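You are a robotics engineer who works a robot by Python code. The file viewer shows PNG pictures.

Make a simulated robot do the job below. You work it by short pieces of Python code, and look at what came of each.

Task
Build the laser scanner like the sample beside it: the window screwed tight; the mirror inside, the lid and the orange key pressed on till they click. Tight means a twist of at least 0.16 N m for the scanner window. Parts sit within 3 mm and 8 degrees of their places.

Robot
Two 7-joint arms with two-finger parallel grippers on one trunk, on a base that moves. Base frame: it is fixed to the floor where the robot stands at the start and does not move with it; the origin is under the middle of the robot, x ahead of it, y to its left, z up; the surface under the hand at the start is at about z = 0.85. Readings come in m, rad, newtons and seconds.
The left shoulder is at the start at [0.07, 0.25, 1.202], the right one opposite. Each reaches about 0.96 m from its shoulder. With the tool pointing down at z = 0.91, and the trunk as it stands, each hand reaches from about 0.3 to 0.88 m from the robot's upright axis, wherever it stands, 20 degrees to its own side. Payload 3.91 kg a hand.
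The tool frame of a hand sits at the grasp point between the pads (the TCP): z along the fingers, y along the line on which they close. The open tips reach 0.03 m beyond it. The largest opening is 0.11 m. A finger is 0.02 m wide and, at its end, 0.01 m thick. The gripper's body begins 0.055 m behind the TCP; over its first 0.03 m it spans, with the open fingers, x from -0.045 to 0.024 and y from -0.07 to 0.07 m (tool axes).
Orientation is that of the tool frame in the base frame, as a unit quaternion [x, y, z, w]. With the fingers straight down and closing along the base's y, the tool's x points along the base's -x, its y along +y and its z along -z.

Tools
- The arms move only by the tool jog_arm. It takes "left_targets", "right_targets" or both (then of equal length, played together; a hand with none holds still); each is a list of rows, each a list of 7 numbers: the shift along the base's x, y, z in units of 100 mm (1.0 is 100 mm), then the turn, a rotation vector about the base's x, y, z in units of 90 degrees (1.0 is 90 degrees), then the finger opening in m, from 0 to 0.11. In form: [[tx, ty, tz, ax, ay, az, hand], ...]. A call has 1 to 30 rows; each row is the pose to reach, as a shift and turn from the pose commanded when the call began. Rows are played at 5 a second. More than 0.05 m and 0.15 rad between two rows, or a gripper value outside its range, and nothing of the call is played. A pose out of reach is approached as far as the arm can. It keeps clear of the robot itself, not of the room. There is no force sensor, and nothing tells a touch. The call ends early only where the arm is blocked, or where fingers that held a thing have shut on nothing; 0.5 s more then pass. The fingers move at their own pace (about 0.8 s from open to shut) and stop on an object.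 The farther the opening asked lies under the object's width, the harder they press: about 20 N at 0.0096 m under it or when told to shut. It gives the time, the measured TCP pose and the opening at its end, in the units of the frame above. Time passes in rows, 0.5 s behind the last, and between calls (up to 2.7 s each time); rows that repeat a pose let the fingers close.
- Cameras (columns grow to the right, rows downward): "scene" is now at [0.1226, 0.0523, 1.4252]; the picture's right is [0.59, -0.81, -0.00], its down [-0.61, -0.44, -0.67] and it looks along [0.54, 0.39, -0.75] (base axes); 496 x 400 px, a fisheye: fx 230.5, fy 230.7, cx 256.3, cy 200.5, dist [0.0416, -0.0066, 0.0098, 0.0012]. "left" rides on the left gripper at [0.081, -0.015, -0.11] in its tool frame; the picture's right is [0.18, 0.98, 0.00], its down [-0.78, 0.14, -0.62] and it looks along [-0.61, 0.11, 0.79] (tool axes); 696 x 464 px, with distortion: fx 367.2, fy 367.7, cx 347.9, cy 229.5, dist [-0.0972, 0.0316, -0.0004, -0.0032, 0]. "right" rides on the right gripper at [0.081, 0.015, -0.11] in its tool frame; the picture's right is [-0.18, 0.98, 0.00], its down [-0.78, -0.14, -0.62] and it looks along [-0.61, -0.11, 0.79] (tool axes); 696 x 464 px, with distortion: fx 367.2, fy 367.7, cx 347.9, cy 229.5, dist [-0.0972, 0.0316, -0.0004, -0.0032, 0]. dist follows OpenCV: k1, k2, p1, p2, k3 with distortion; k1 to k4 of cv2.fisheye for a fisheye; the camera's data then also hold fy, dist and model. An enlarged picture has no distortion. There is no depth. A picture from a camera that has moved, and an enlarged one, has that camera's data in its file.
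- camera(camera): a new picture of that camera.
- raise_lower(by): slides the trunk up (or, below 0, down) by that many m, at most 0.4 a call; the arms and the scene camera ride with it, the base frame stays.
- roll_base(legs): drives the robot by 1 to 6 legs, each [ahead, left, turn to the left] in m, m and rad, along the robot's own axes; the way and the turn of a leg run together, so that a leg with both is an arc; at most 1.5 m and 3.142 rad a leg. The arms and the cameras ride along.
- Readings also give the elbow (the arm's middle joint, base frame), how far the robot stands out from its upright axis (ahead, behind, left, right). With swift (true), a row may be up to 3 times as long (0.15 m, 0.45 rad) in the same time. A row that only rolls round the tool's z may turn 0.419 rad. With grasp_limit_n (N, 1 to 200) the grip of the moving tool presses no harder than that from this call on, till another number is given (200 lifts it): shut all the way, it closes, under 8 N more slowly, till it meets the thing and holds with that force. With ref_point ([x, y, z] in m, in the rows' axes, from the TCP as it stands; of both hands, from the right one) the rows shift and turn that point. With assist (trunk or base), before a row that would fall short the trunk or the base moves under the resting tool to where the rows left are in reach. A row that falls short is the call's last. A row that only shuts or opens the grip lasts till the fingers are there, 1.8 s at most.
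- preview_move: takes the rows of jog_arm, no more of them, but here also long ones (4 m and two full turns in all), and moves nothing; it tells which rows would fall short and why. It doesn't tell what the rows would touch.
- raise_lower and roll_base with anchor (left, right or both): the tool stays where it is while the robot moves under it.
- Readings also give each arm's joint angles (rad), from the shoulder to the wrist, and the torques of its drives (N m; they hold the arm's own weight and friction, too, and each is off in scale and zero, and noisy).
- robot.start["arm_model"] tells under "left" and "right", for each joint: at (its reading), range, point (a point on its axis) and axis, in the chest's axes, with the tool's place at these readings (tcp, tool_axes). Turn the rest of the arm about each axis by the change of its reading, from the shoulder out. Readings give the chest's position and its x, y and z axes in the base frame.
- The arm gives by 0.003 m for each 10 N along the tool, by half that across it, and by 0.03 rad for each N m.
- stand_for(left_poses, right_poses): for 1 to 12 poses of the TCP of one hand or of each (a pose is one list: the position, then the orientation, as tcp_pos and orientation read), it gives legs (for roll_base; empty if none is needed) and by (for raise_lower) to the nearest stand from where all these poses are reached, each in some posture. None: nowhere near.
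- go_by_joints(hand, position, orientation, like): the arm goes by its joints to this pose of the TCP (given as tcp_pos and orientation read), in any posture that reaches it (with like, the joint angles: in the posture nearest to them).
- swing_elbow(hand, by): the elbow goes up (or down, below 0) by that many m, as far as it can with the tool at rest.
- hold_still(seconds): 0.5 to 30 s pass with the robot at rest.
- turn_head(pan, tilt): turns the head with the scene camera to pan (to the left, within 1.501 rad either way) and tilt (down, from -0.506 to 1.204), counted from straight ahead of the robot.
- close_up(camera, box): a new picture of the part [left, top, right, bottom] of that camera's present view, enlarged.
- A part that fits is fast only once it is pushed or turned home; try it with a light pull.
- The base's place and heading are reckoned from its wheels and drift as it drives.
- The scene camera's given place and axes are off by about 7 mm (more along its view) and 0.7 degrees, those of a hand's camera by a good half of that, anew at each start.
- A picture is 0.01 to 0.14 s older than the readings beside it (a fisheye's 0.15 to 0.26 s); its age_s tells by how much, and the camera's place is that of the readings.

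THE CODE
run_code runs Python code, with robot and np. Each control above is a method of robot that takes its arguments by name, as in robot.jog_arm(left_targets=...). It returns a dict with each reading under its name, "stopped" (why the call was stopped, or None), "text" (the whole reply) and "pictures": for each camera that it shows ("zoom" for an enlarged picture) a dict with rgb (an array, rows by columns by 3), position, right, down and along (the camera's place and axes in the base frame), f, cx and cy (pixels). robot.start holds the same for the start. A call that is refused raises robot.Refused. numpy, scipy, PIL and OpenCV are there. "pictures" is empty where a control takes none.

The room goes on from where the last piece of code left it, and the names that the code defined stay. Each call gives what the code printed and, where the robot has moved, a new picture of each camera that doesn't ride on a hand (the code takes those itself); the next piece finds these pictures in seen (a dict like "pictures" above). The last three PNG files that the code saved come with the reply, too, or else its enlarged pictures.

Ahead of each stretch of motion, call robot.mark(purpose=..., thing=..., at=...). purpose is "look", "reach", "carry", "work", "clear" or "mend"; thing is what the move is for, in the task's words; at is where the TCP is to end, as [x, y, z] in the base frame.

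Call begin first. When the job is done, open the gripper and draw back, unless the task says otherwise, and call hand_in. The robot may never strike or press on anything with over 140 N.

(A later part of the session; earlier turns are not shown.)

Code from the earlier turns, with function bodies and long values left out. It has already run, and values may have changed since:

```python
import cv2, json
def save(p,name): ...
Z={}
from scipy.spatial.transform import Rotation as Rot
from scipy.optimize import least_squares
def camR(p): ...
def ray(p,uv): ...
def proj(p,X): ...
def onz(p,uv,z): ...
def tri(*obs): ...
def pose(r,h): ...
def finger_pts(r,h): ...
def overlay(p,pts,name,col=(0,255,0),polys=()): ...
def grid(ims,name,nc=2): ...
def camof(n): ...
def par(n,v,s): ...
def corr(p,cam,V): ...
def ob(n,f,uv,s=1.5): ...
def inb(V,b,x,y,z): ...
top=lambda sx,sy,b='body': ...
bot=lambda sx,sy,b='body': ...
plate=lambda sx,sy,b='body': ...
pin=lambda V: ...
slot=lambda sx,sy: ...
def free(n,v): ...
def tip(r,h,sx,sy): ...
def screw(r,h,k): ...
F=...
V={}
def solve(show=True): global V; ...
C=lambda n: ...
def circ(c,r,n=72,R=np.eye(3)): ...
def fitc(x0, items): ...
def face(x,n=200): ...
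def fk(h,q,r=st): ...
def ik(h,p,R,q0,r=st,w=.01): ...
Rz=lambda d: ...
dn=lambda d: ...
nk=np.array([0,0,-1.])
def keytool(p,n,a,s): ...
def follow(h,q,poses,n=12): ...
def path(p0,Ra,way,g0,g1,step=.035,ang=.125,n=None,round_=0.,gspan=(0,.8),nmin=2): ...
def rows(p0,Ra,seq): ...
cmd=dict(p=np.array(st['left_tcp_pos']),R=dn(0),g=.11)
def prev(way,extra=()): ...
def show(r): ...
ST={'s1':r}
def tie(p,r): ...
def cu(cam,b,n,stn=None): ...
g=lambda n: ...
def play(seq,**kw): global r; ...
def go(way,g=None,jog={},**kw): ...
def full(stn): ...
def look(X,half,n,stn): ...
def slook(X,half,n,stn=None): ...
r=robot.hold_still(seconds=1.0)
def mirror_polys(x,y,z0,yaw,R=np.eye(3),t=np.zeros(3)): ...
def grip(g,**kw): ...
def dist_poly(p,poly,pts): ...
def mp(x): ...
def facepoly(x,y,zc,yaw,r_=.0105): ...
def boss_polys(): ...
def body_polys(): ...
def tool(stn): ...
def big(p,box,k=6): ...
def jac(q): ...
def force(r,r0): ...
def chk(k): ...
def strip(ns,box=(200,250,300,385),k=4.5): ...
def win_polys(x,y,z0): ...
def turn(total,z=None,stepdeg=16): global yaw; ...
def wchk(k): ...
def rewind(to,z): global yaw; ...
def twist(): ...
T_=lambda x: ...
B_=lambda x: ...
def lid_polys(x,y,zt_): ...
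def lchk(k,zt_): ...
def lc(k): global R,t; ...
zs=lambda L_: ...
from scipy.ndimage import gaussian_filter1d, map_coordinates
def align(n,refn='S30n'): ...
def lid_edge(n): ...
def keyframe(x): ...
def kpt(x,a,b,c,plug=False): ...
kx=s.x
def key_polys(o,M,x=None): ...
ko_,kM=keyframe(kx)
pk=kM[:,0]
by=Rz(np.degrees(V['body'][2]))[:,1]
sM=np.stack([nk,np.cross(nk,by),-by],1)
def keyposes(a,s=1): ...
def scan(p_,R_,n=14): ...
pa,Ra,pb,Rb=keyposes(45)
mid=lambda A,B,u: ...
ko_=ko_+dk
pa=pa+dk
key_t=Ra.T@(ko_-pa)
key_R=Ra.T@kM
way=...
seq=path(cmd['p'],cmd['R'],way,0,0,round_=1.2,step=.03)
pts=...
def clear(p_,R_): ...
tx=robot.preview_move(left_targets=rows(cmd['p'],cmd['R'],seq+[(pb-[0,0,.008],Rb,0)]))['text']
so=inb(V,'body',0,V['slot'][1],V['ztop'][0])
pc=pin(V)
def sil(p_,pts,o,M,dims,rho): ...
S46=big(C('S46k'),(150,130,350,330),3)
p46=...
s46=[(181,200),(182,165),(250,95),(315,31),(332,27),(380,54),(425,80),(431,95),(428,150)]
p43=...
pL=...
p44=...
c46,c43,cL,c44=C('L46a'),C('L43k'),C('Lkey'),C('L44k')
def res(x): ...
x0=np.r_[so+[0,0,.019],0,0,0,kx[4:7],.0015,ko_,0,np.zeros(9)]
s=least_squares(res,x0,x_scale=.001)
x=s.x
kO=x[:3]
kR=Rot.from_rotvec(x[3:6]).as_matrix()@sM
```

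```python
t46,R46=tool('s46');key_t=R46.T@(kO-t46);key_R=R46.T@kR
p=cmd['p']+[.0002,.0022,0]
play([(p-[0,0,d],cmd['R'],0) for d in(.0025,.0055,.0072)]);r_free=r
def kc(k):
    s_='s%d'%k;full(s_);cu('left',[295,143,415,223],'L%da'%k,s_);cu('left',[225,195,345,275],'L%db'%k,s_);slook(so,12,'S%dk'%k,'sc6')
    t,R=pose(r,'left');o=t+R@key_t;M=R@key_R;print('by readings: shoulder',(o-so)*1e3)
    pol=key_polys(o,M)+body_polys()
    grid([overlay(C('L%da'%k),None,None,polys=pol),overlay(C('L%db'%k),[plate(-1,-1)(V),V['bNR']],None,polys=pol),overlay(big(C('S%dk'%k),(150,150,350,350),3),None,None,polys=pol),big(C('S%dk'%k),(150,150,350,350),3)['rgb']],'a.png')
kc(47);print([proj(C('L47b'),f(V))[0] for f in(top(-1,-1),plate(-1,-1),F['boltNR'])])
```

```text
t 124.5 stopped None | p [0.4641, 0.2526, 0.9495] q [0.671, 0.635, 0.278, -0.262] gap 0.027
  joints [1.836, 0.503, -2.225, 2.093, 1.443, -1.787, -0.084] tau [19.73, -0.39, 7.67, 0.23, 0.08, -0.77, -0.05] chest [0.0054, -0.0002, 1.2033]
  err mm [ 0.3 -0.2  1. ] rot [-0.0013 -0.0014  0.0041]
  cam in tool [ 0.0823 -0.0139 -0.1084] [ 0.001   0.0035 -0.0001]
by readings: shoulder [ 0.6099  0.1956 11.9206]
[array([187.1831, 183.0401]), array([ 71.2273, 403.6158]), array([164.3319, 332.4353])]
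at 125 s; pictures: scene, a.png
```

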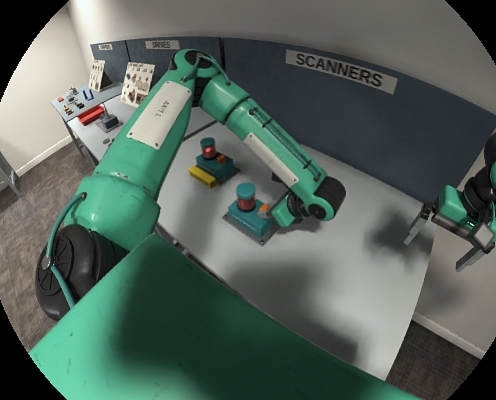

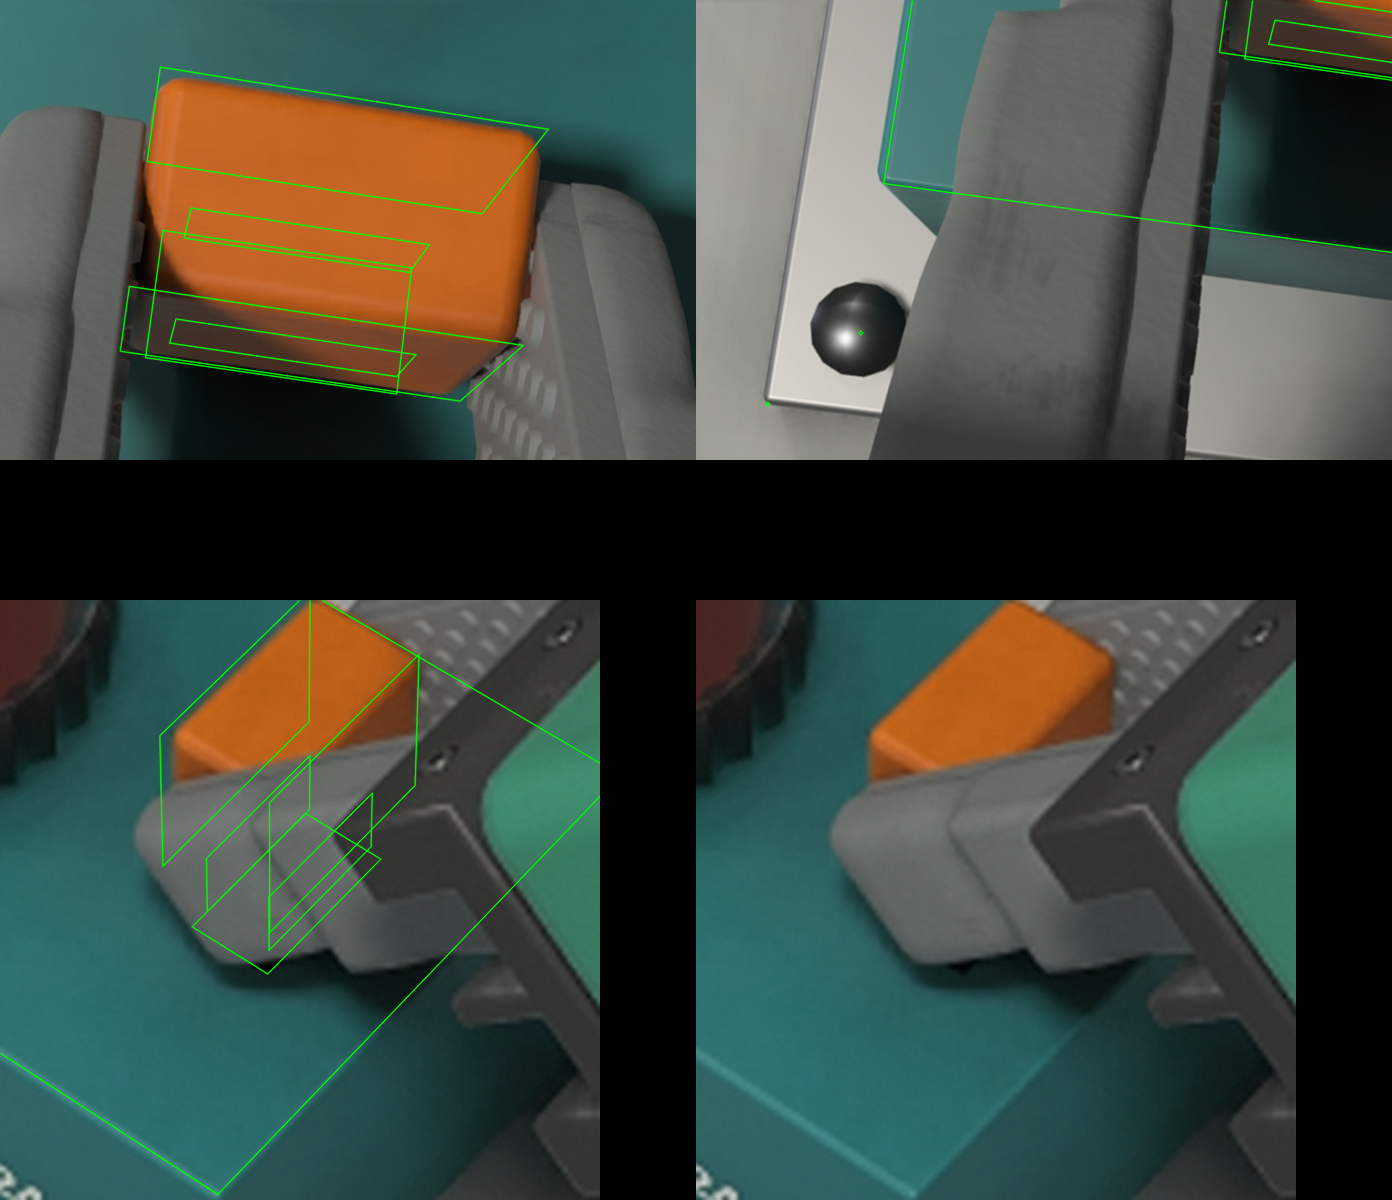

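```python
p=cmd['p']+[-.0006,.0001,0]
robot.mark(purpose='work',thing='orange key',at=(p-[0,0,.012]).tolist())
play([(p-[0,0,d],cmd['R'],0) for d in(.001,.0025,.004,.006,.008,.010,.0115)]);print('force',force(r,r_free))
kc(48)
```

```text
t 126.3 stopped None | p [0.464, 0.2521, 0.94] q [0.669, 0.633, 0.283, -0.266] gap 0.027
  joints [1.817, 0.49, -2.234, 2.082, 1.429, -1.789, -0.07] tau [15.85, -1.25, 7.67, 0.94, 0.64, 1.23, -0.16] chest [0.005, 0.0, 1.2033]
  err mm [ 0.8 -0.8  3. ] rot [ 0.0126 -0.0031  0.0035]
force [-2.1 -5.5 -9.1]
  cam in tool [ 0.0811 -0.0145 -0.1099] [-0.0005  0.0005 -0.0004]
by readings: shoulder [0.5741 0.1235 2.7271]
at 126 s; pictures: scene, a.png
```

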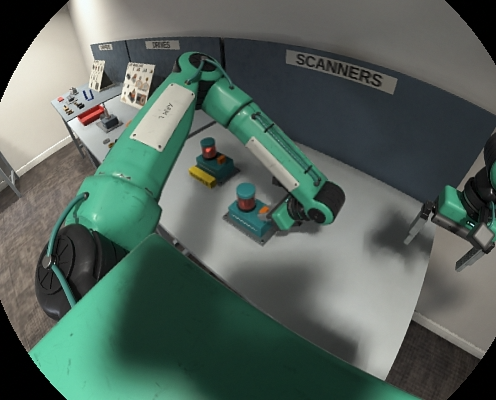

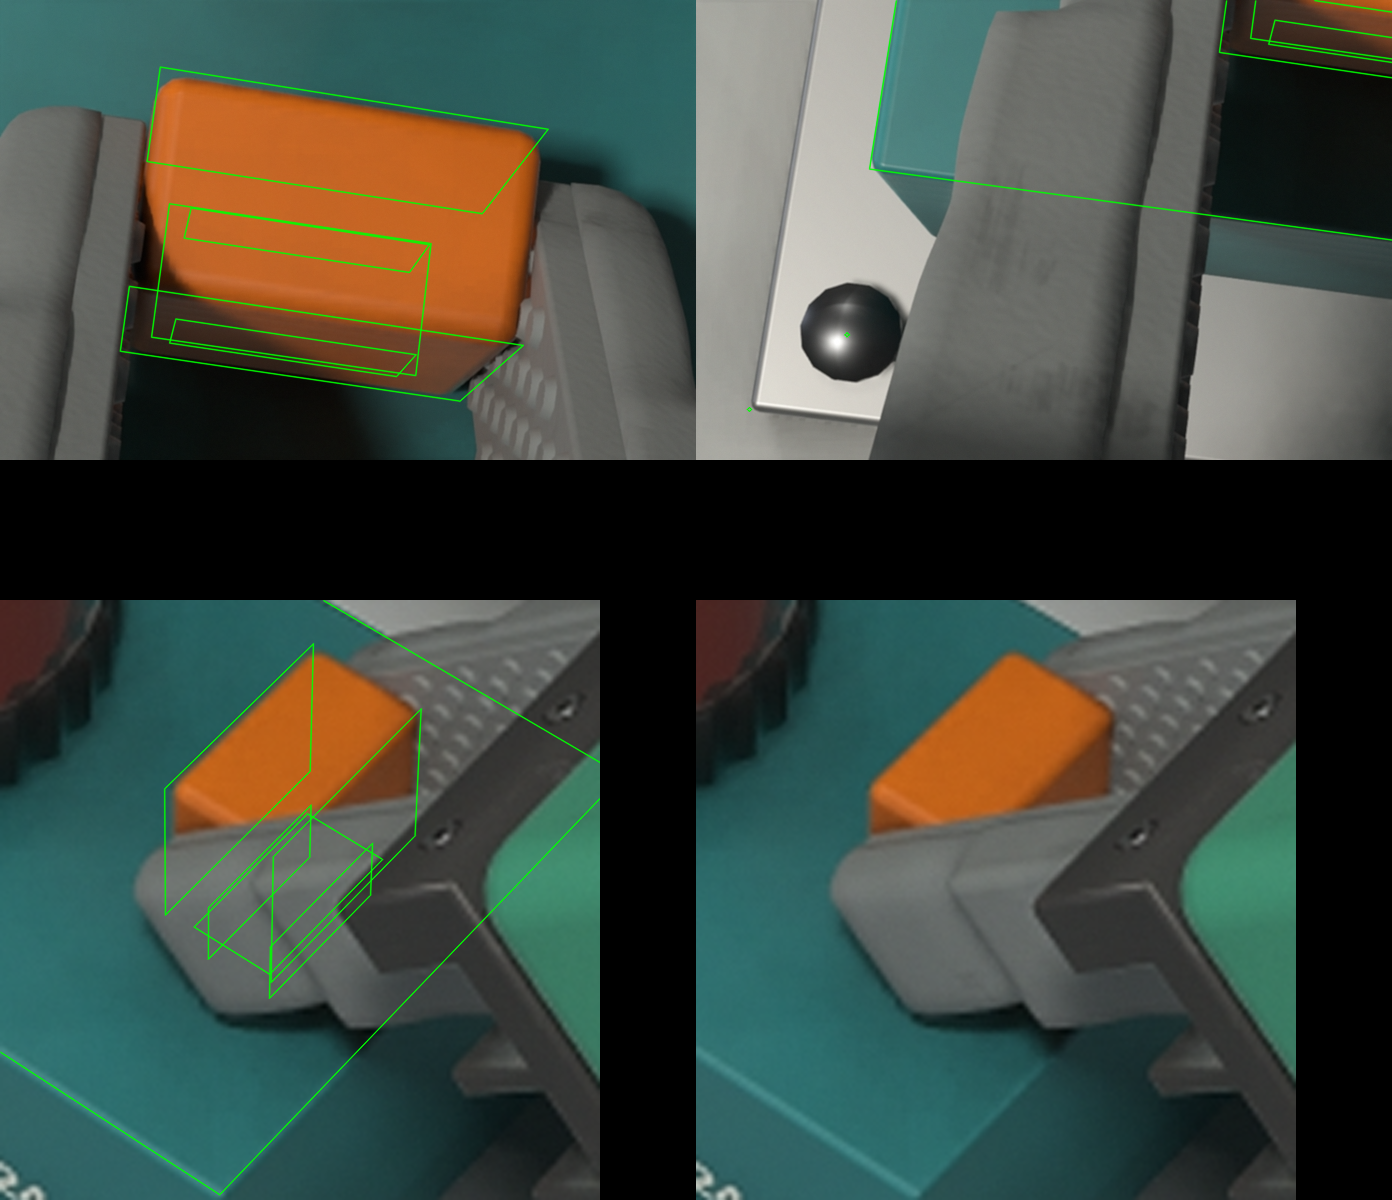

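```python
p=cmd['p'].copy()
play([(p+np.array([0,.0013,-.0055])*u,cmd['R'],0) for u in(.3,.6,.85,1)]);print('force',force(r,r_free))
kc(49)
def kshift(n,refn='S48k'):
    A=g(refn);B=g(n);mask=np.zeros(A.shape,np.uint8);mask[300:470,20:200]=1;mask[350:470,200:330]=1
    W=np.eye(2,3,dtype=np.float32);_,W=cv2.findTransformECC(A,B,W,cv2.MOTION_TRANSLATION,(3,200,1e-6),mask,3);sh=W[:,2]
    im=Z[n]['rgb'].astype(float);d=im[...,0]-im[...,2];out=[]
    for x0,ya,yb in((220,175,212),(235,160,198),(245,150,190),(265,150,185),(275,155,192)):
        ys=np.arange(ya,yb,.05);pr_=np.mean([map_coordinates(d,[ys+sh[1],np.full_like(ys,x+sh[0])],order=1) for x in range(x0-1,x0+2)],0)
        out.append(ys[np.argmax(pr_>(pr_[:20].mean()+pr_[-20:].mean())/2)])
    return np.round(out,1),round(float(np.mean(out)),2),sh.round(2)
print(kshift('S48k'),kshift('S49k'))
```

```text
t 127.2 stopped None | p [0.4633, 0.2517, 0.9376] q [0.669, 0.634, 0.283, -0.266] gap 0.027
  joints [1.812, 0.492, -2.236, 2.079, 1.424, -1.785, -0.072] tau [13.09, -1.47, 5.2, -0.18, 0.16, 1.98, -0.03] chest [0.0032, -0.0005, 1.2024]
  err mm [ 0.1 -2.5  6.1] rot [ 0.012  -0.0036  0.0049]
force [  0.9  -2.4 -17.9]
  cam in tool [ 0.083  -0.0141 -0.1091] [ 0.0001  0.0013 -0.    ]
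by readings: shoulder [-0.1391 -0.2919  0.3154]
(array([199.6, 184.9, 175.3, 172.3, 178. ]), 182.01, array([-0.,  0.], dtype=float32)) (array([205.3, 190.8, 181.1, 179.5, 185.4]), 188.39, array([-0.05, -0.62], dtype=float32))
at 127 s; pictures: scene, a.png
```

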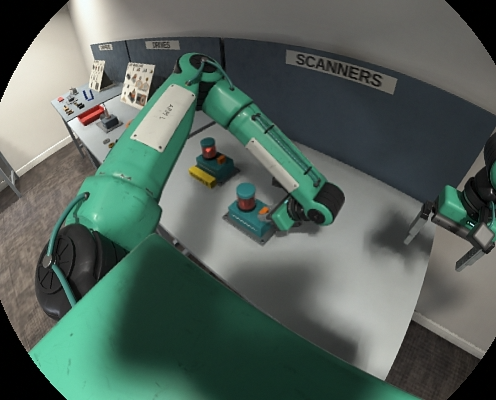

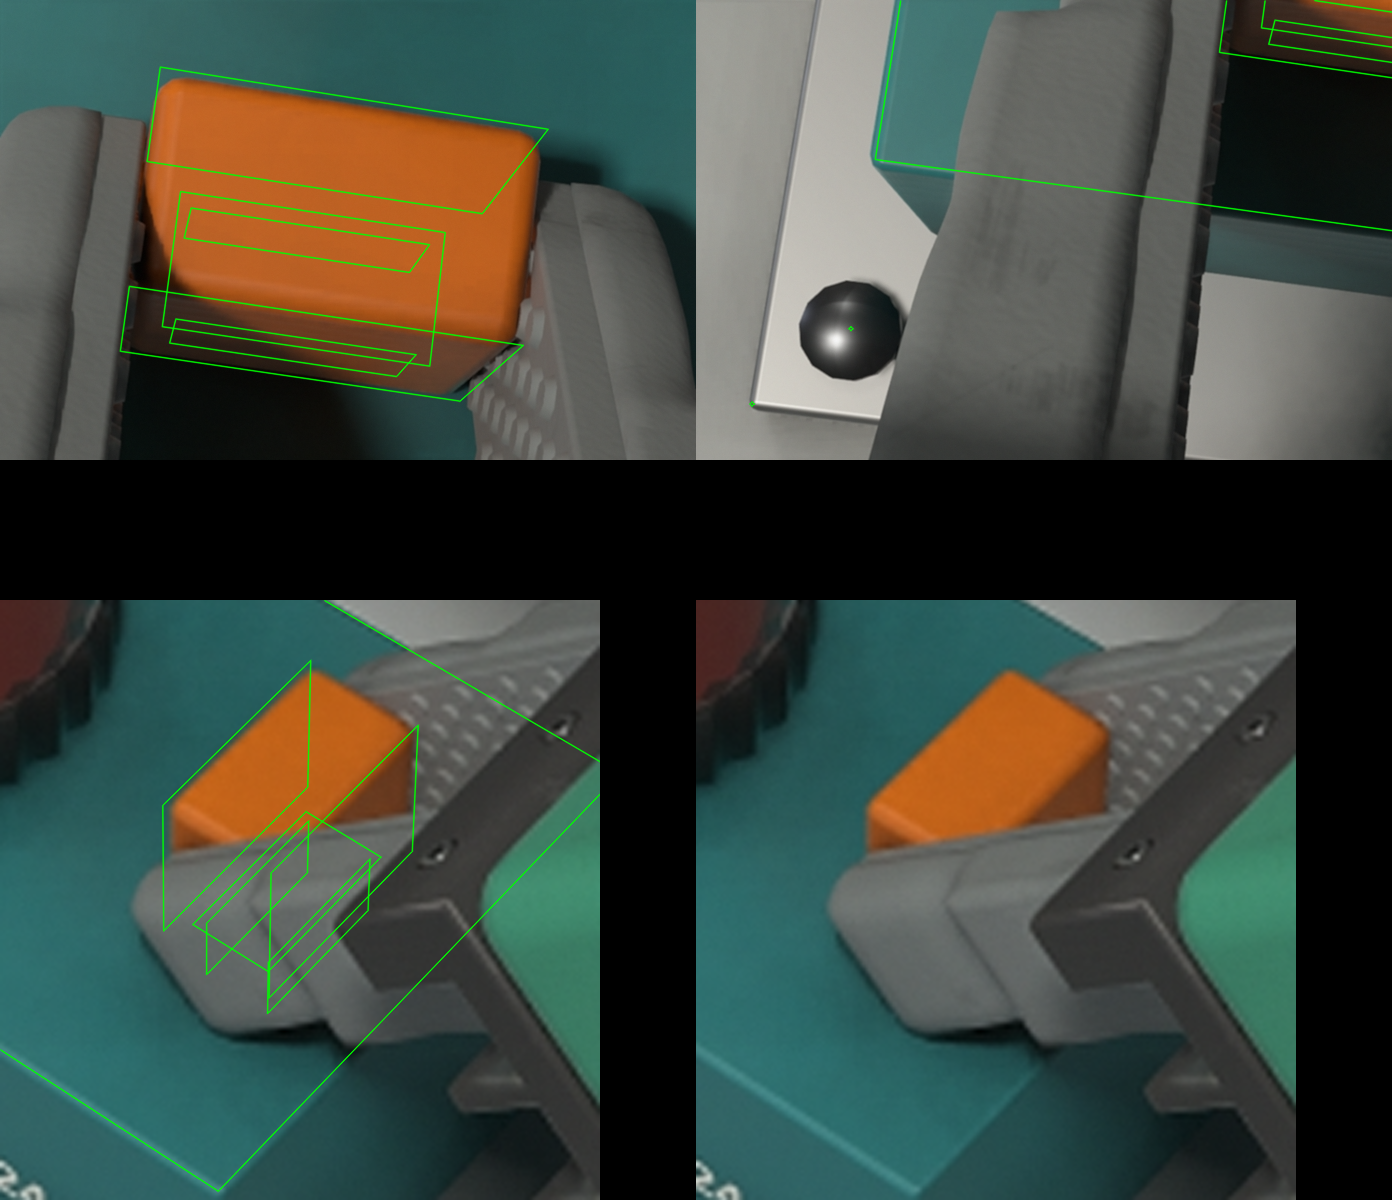

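```python
p=cmd['p'].copy();pn=np.array([.4632,.2520,.9373])
robot.mark(purpose='work',thing='orange key',at=(pn+[0,0,.001]).tolist())
p2=p+[0,.0006,-.002]
play([(q_,cmd['R'],0) for q_ in[p2]+[p2+(pn-p2)*u for u in(.05,.35,.65,.88,1)]+[pn+[0,0,.0008]]]);print('force',force(r,r_free))
kc(50);print(kshift('S49k'),kshift('S50k'))
```

```text
t 128.7 stopped None | p [0.4633, 0.2518, 0.9376] q [0.669, 0.634, 0.282, -0.265] gap 0.027
  joints [1.812, 0.492, -2.232, 2.082, 1.426, -1.787, -0.07] tau [18.24, -1.5, 8.62, 1.0, 0.45, 0.45, -0.11] chest [0.005, 0.0005, 1.2016]
  err mm [ 0.1 -0.2 -0.5] rot [ 0.0094 -0.0036  0.0048]
force [-1.6 -5.5 -3.4]
  cam in tool [ 0.0819 -0.0128 -0.1097] [0.0001 0.0001 0.0003]
by readings: shoulder [-0.1405 -0.2721  0.2579]
(array([205.3, 190.8, 181.1, 179.5, 185.4]), 188.39, array([-0.05, -0.62], dtype=float32)) (array([205.1, 190.6, 181. , 179. , 184.9]), 188.09, array([0.59, 0.  ], dtype=float32))
at 129 s; pictures: scene, a.png
```

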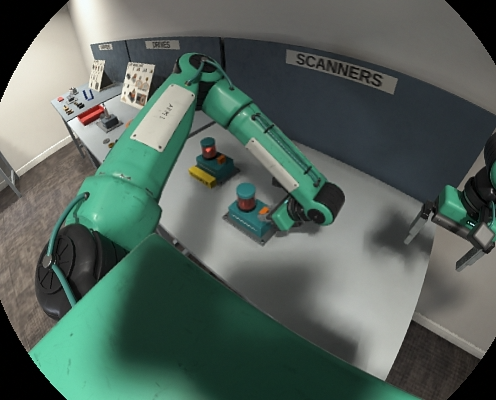

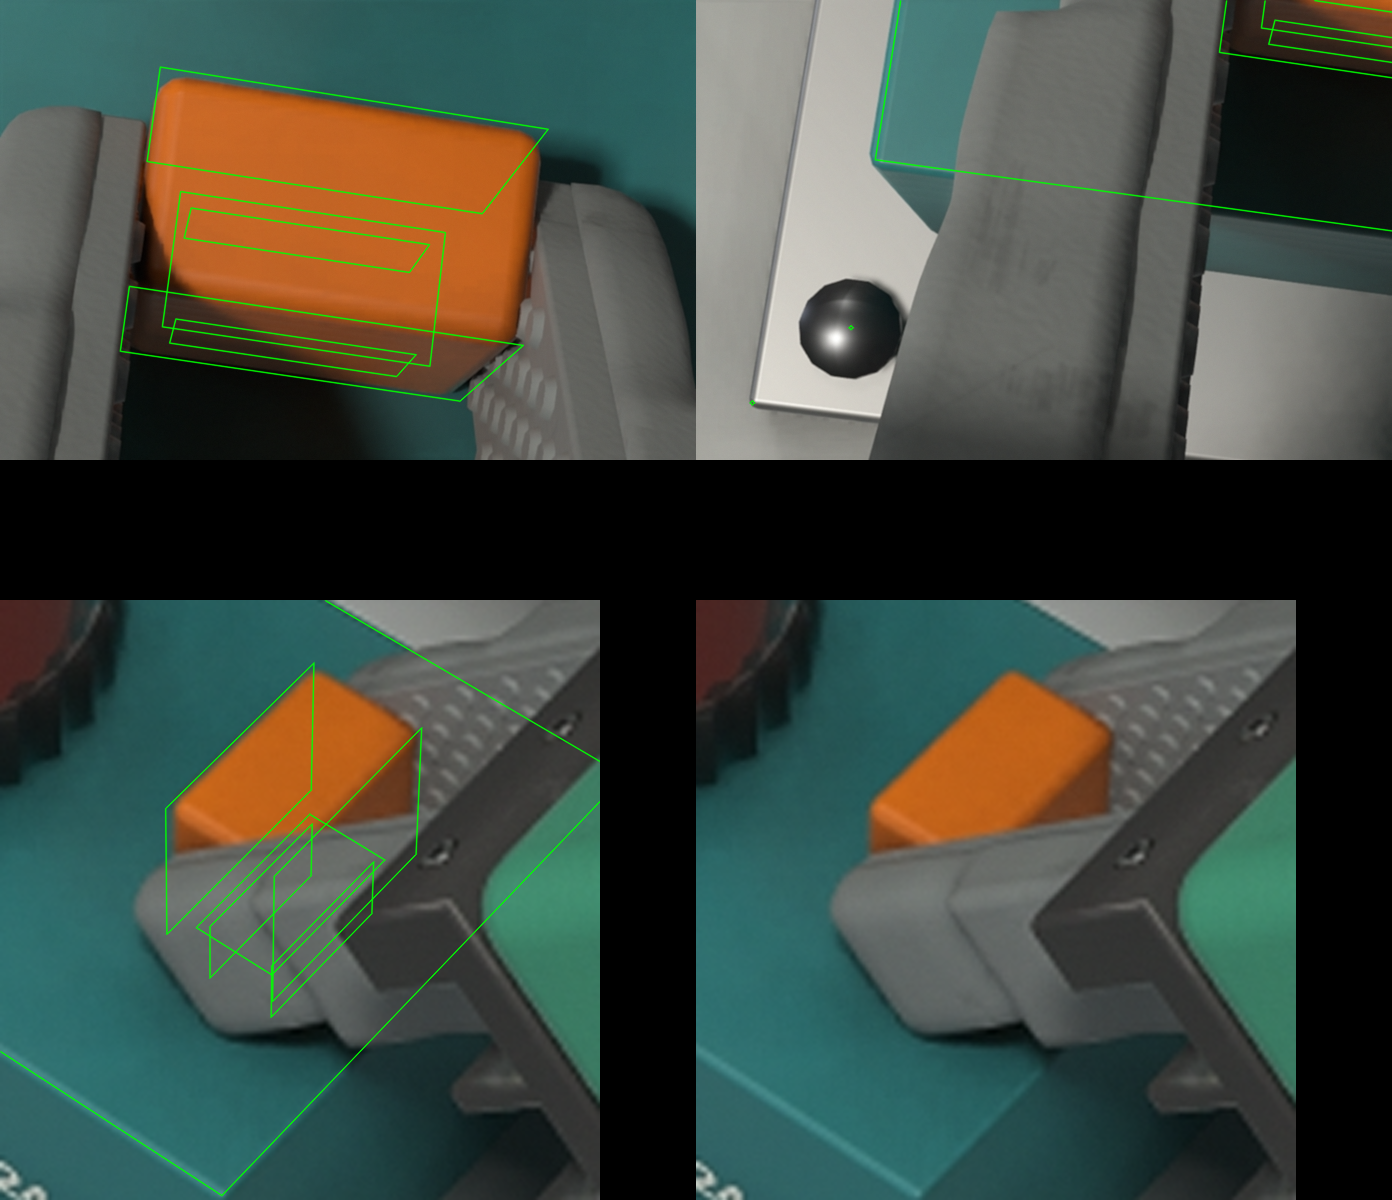

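```python
r_free={'left_joint torques':np.mean([ST[k]['left_joint torques'] for k in('s46','s47')],0)}
def wrench(r):
    d=np.array(r['left_joint torques'])-r_free['left_joint torques'];J=jac(r['left_joint angles']);wt=1/np.array([.4,.6,.3,.4,.12,.12,.05])
    A=np.vstack([J.T*wt[:,None],np.c_[np.zeros((3,3)),np.eye(3)/.4]]);return np.linalg.lstsq(A,np.r_[d*wt,0,0,0],rcond=None)[0].round(2)
for k in('s48','s49','s50'): print(k,wrench(ST[k]))
play([(cmd['p']+[0,.0002,.0004],Rot.from_rotvec([.004,-.001,.001]).as_matrix()@cmd['R'],0),(cmd['p']+[0,.0004,.0009],Rot.from_rotvec([.008,-.002,.002]).as_matrix()@cmd['R'],0)]);print('force',force(r,r_free),wrench(r))
kc(51);print(kshift('S50k'),kshift('S51k'))
```

```text
s48 [-1.7  -3.85 -8.56 -0.31  0.14  0.04]
s49 [  0.9   -1.92 -18.27   0.01  -0.01   0.08]
s50 [-1.84 -3.8  -2.96 -0.29  0.01 -0.03]
t 129.2 stopped None | p [0.4633, 0.2518, 0.9376] q [0.669, 0.634, 0.283, -0.265] gap 0.027
  joints [1.812, 0.49, -2.232, 2.084, 1.426, -1.787, -0.068] tau [19.11, -1.86, 8.54, 1.06, 0.53, -0.54, -0.12] chest [0.0051, 0.0006, 1.2017]
  err mm [ 0.1 -0.6 -1.4] rot [ 0.0027 -0.0029  0.0023]
force [-2.6 -2.6  0.6] [-2.65 -3.23  0.14  0.17 -0.01 -0.04]
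  cam in tool [ 0.082  -0.0147 -0.1086] [-0.0015  0.0013  0.0001]
by readings: shoulder [-0.0877 -0.2339  0.2878]
(array([205.1, 190.6, 181. , 179. , 184.9]), 188.09, array([0.59, 0.  ], dtype=float32)) (array([204.7, 190.3, 180.6, 179. , 185. ]), 187.9, array([0.06, 0.38], dtype=float32))
at 129 s; pictures: scene, a.png
```

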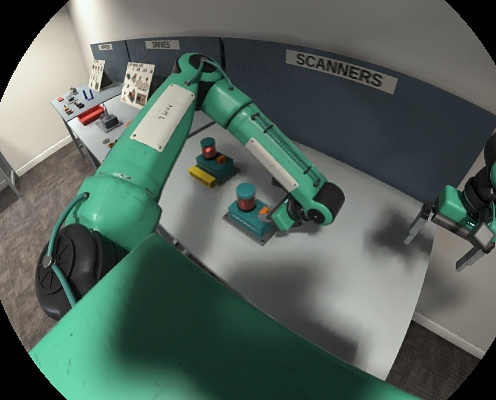

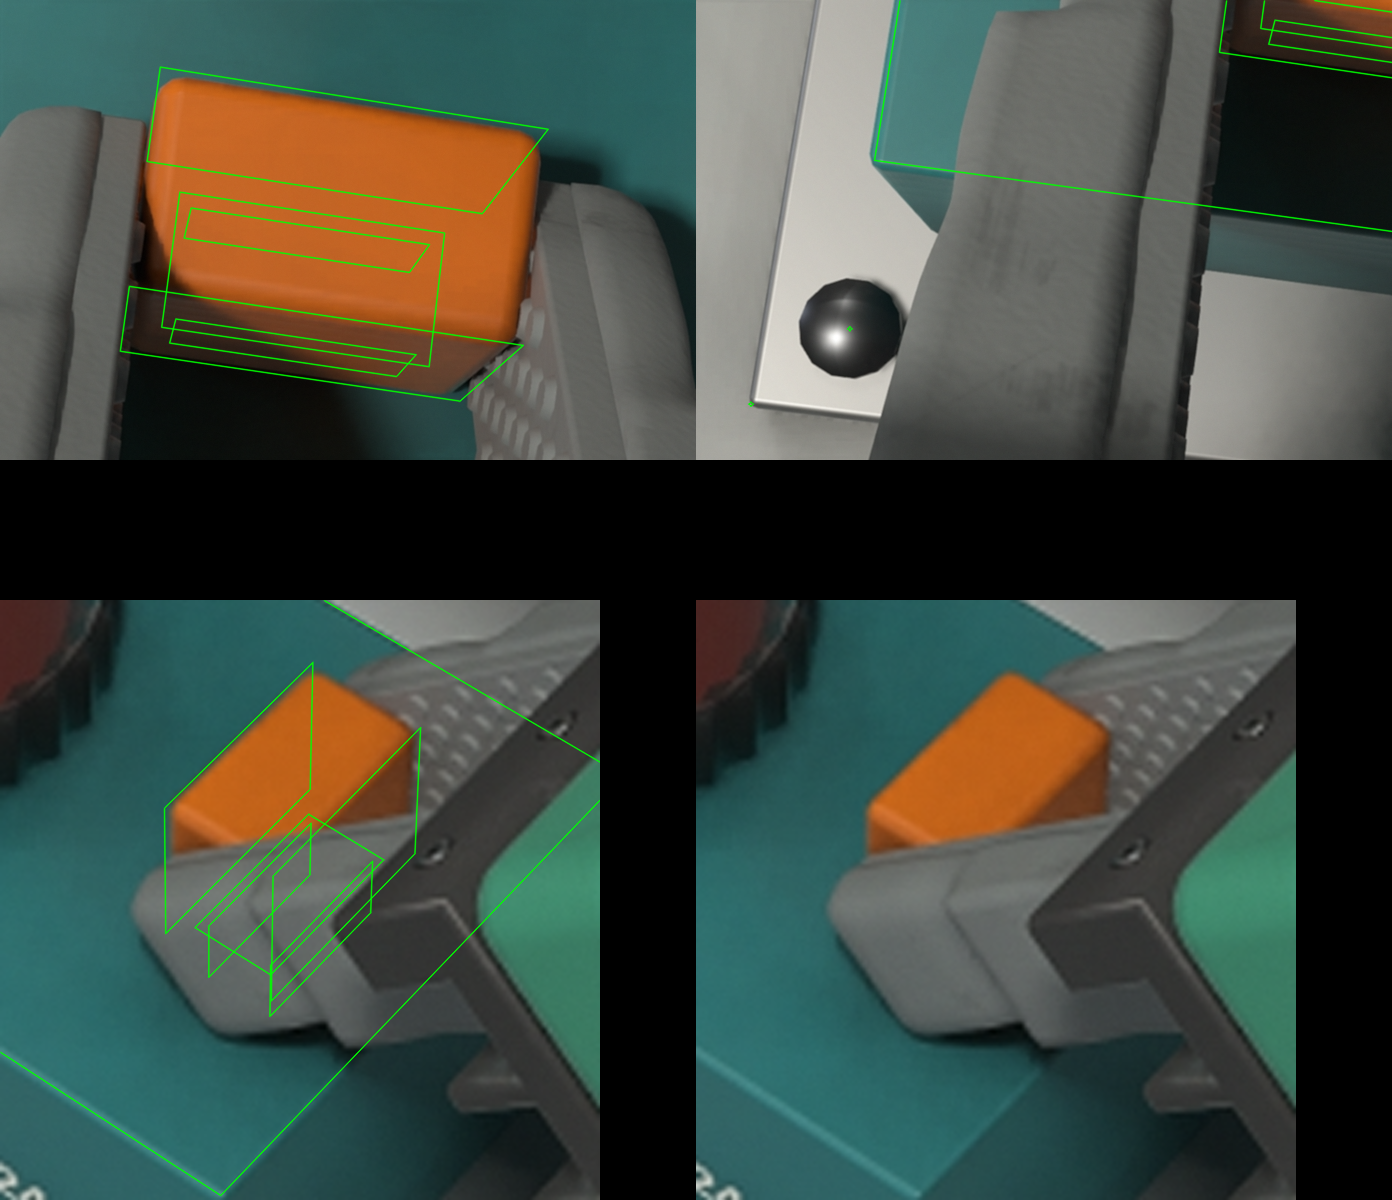

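```python
p=cmd['p'].copy()
play([(p+np.array([.0006,.0006,.0013])*u,cmd['R'],0) for u in(.5,1)]);print('force',force(r,r_free),wrench(r))
kc(52);print(kshift('S51k'),kshift('S52k'))
```

```text
t 129.8 stopped None | p [0.4634, 0.252, 0.9378] q [0.67, 0.635, 0.28, -0.265] gap 0.027
  joints [1.813, 0.496, -2.231, 2.086, 1.426, -1.784, -0.072] tau [22.7, -0.8, 9.51, 0.22, 0.01, -1.77, -0.12] chest [0.0054, 0.0003, 1.2016]
  err mm [-0.4 -1.  -2.5] rot [-0.0022  0.0012  0.004 ]
force [-0.2 -0.4  7.8] [-0.43 -0.44  7.76  0.02 -0.03 -0.07]
  cam in tool [ 0.083  -0.015  -0.1101] [-0.0022 -0.0009  0.0007]
by readings: shoulder [-0.1489 -0.1824  0.3743]
(array([204.7, 190.3, 180.6, 179. , 185. ]), 187.9, array([0.06, 0.38], dtype=float32)) (array([204.4, 190. , 180.2, 178.8, 184.7]), 187.6, array([-0.63,  0.24], dtype=float32))
at 130 s; pictures: scene, a.png
```

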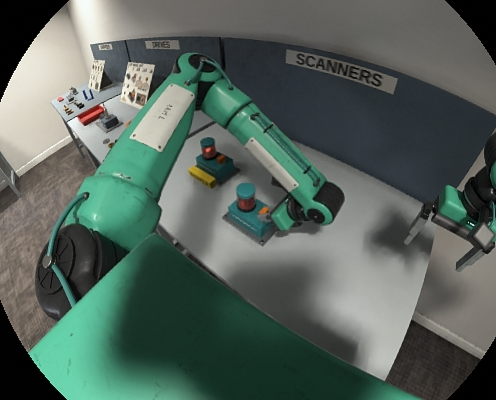

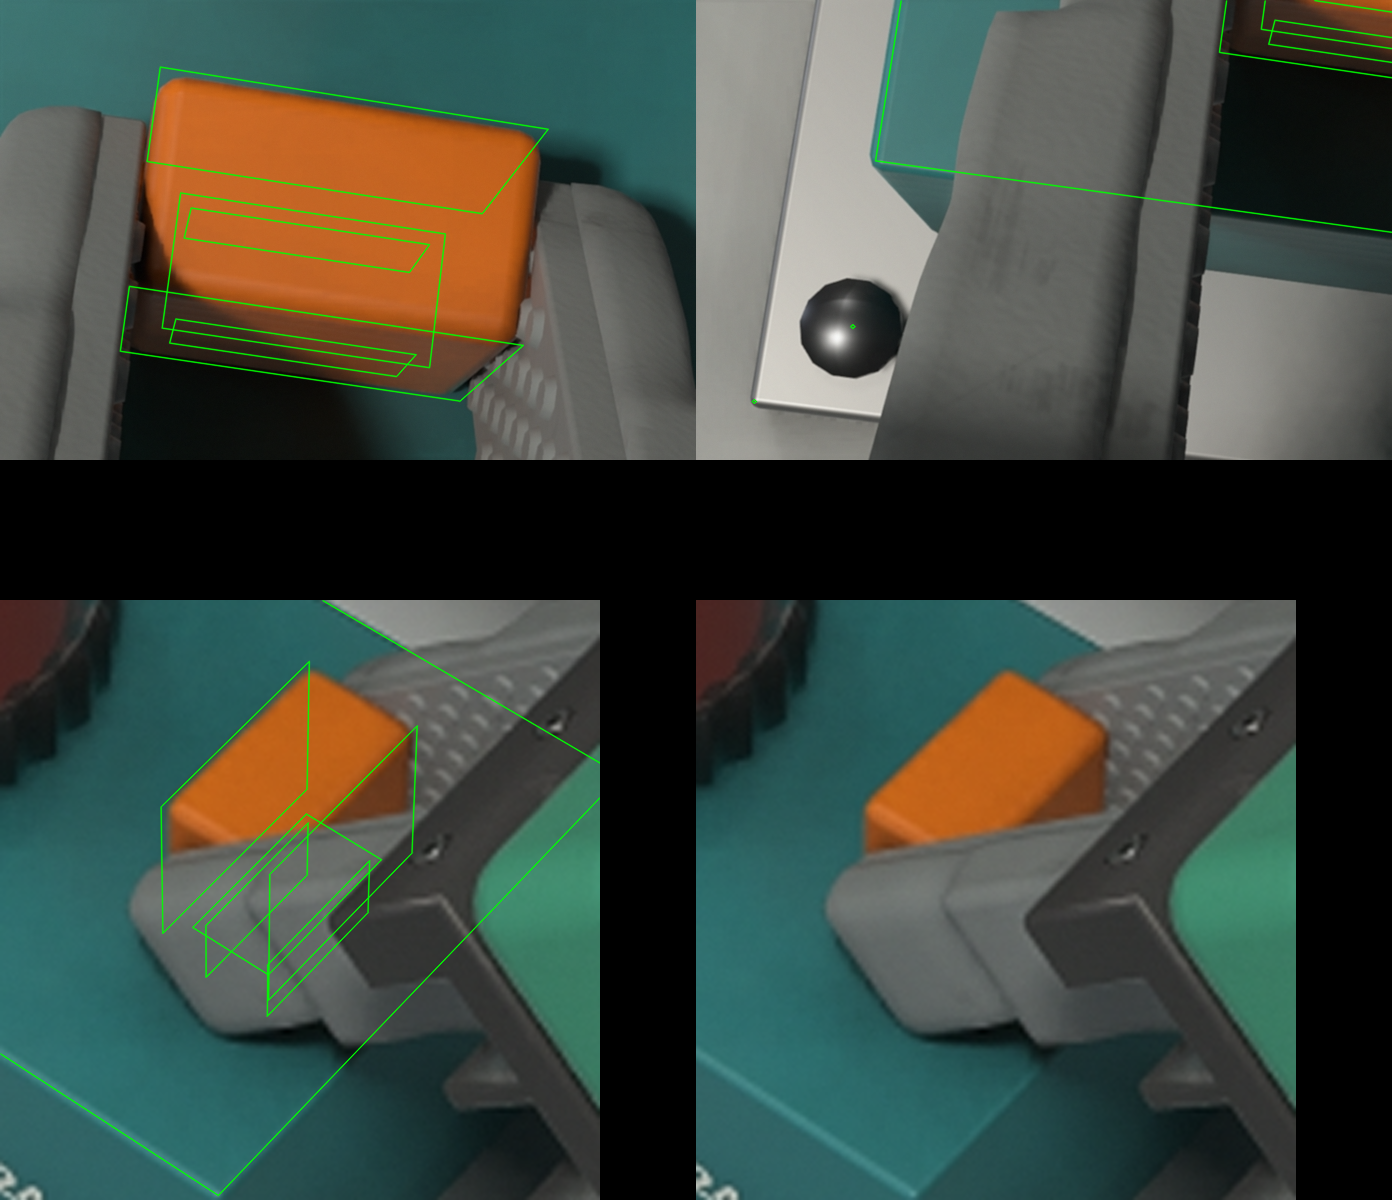

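```python
p=cmd['p']+[-.0002,-.0004,-.0015];Rc=cmd['R']
end=np.array([.50,.20,1.07]);Re=mid(Rc,keytool(nk,by,90,1),.6)
seq=[(p,Rc,0.),(p,Rc,.03),(p,Rc,.06),(p,Rc,.07)]+path(p,Rc,[(p+[0,-.025,.04],Rc),(end,Re)],.07,.09,round_=1,step=.028)
tx=robot.preview_move(left_targets=rows(cmd['p'],cmd['R'],seq))['text'];print(tx)
if tx.startswith('every row'):
    robot.mark(purpose='clear',thing='orange key',at=end.tolist())
    play(seq)
    a=full('s53');look([.467,.31,.93],95,'L53','s53');slook(so,12,'S53k','sc6');slook([pc[0],pc[1],.955],12,'S53n','sc6');cu('scene',[192,133,226,167],'S53s','sc6')
    print(kshift('S53k'),lid_edge('S53n'),lid_edge('S53n')[0].mean())
    grid([Z['S53s']['rgb'],Z['S53n']['rgb'],Z['S53k']['rgb']],'a.png',3);grid([a,Z['L53']['rgb']],'b.png')
    sos=inb(V,'samp',0,V['slot'][1],V['ztop'][0]);sc=inb(V,'samp',0,V['pin'][1],0)
    grid([overlay(big(C('S53s'),(130,120,470,450),2),None,None,polys=key_polys(sos,sM)[::2]+lid_polys(sc[0],sc[1],.9757)+[np.array([top(a_,b_,'samp')(V) for a_,b_ in[(-1,-1),(-1,1),(1,1),(1,-1)]])]),
          overlay(big(C('S53n'),(120,130,460,480),2),None,None,polys=key_polys(so,sM)[::2]+lid_polys(pc[0],pc[1],.9757)+body_polys()[:1])],'c.png')
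```

```text
every row is in reach
t 133.0 stopped None | p [0.5002, 0.1993, 1.0722] q [0.719, 0.677, 0.117, -0.108] gap 0.0886
  joints [1.988, 0.665, -1.92, 2.035, 1.717, -1.656, -0.335] tau [19.29, -1.65, 9.67, -2.17, 0.16, -0.46, -0.11] chest [0.0051, 0.0001, 1.2013]
  err mm [ 0.2 -0.7  2.2] rot [ 0.0021 -0.0028 -0.0018]
  cam in tool [ 0.0811 -0.0142 -0.1093] [-0.0002 -0.0001 -0.0024]
(array([203.9, 189.4, 179.8, 179. , 184.9]), 187.37, array([-0.24, -0.5 ], dtype=float32)) (array([278. , 287.2, 278.8, 153.8]), array([-0.86,  1.67], dtype=float32)) 249.45
at 133 s; pictures: scene, a.png, b.png, c.png
```

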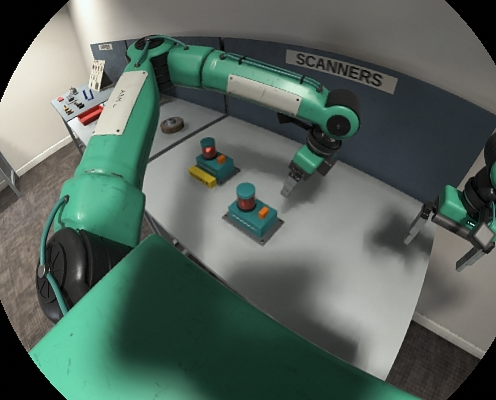

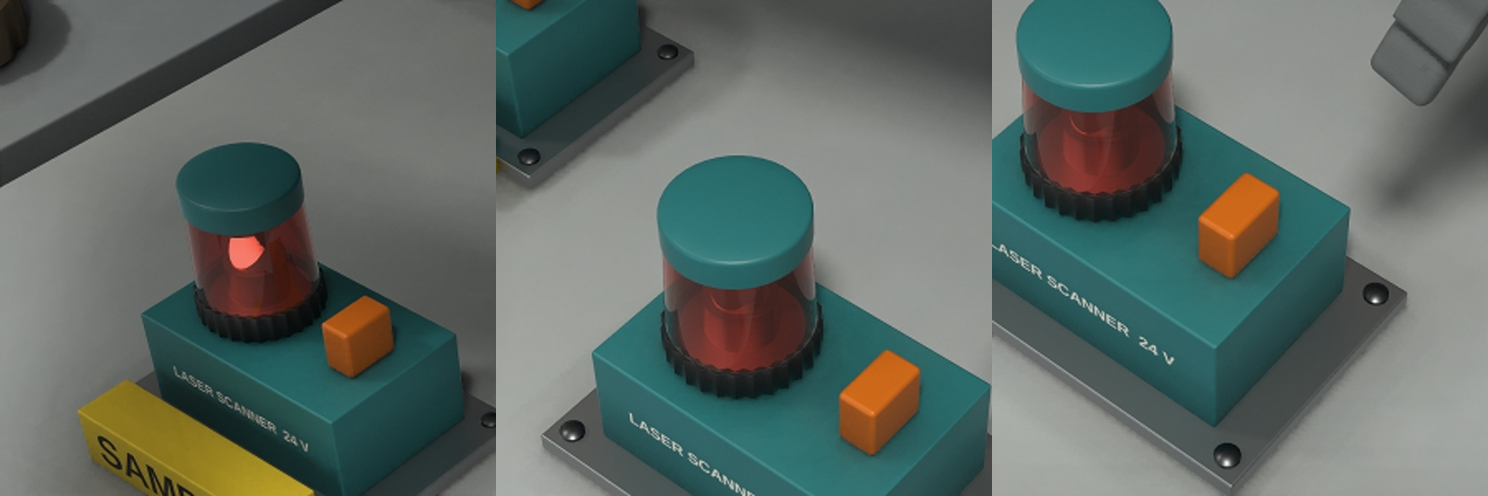

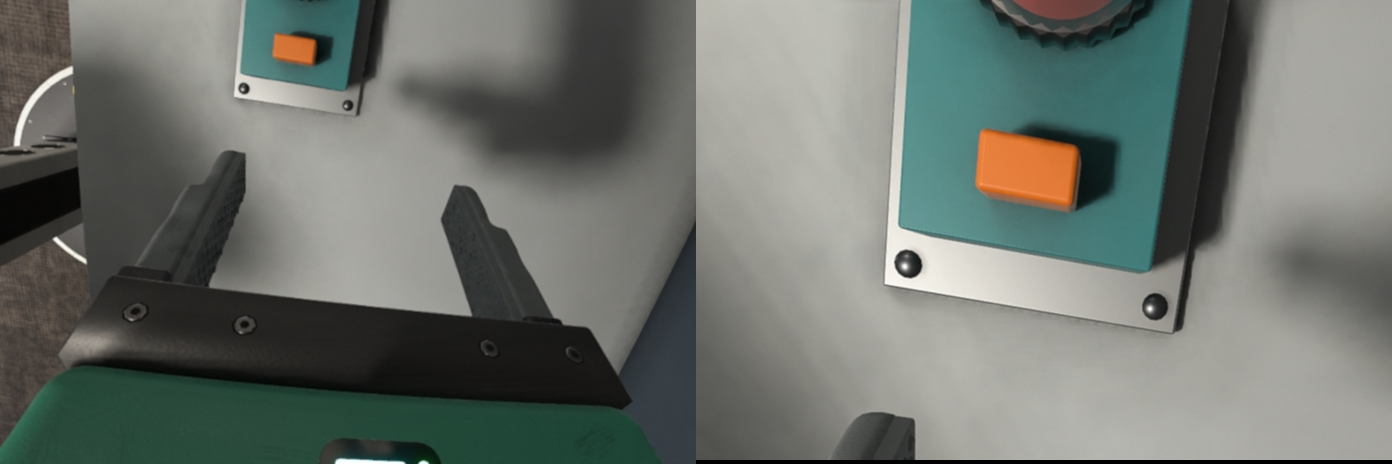

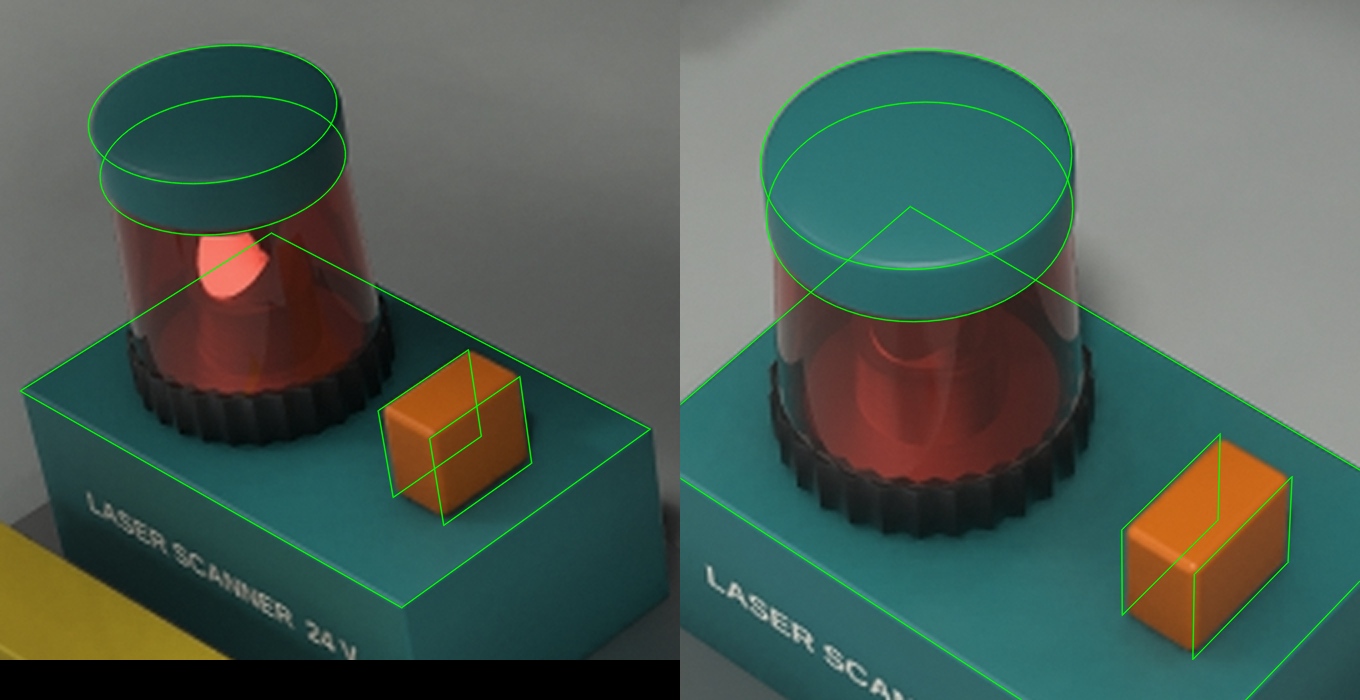

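Request:
hand_in()

```text
Handed in.
```

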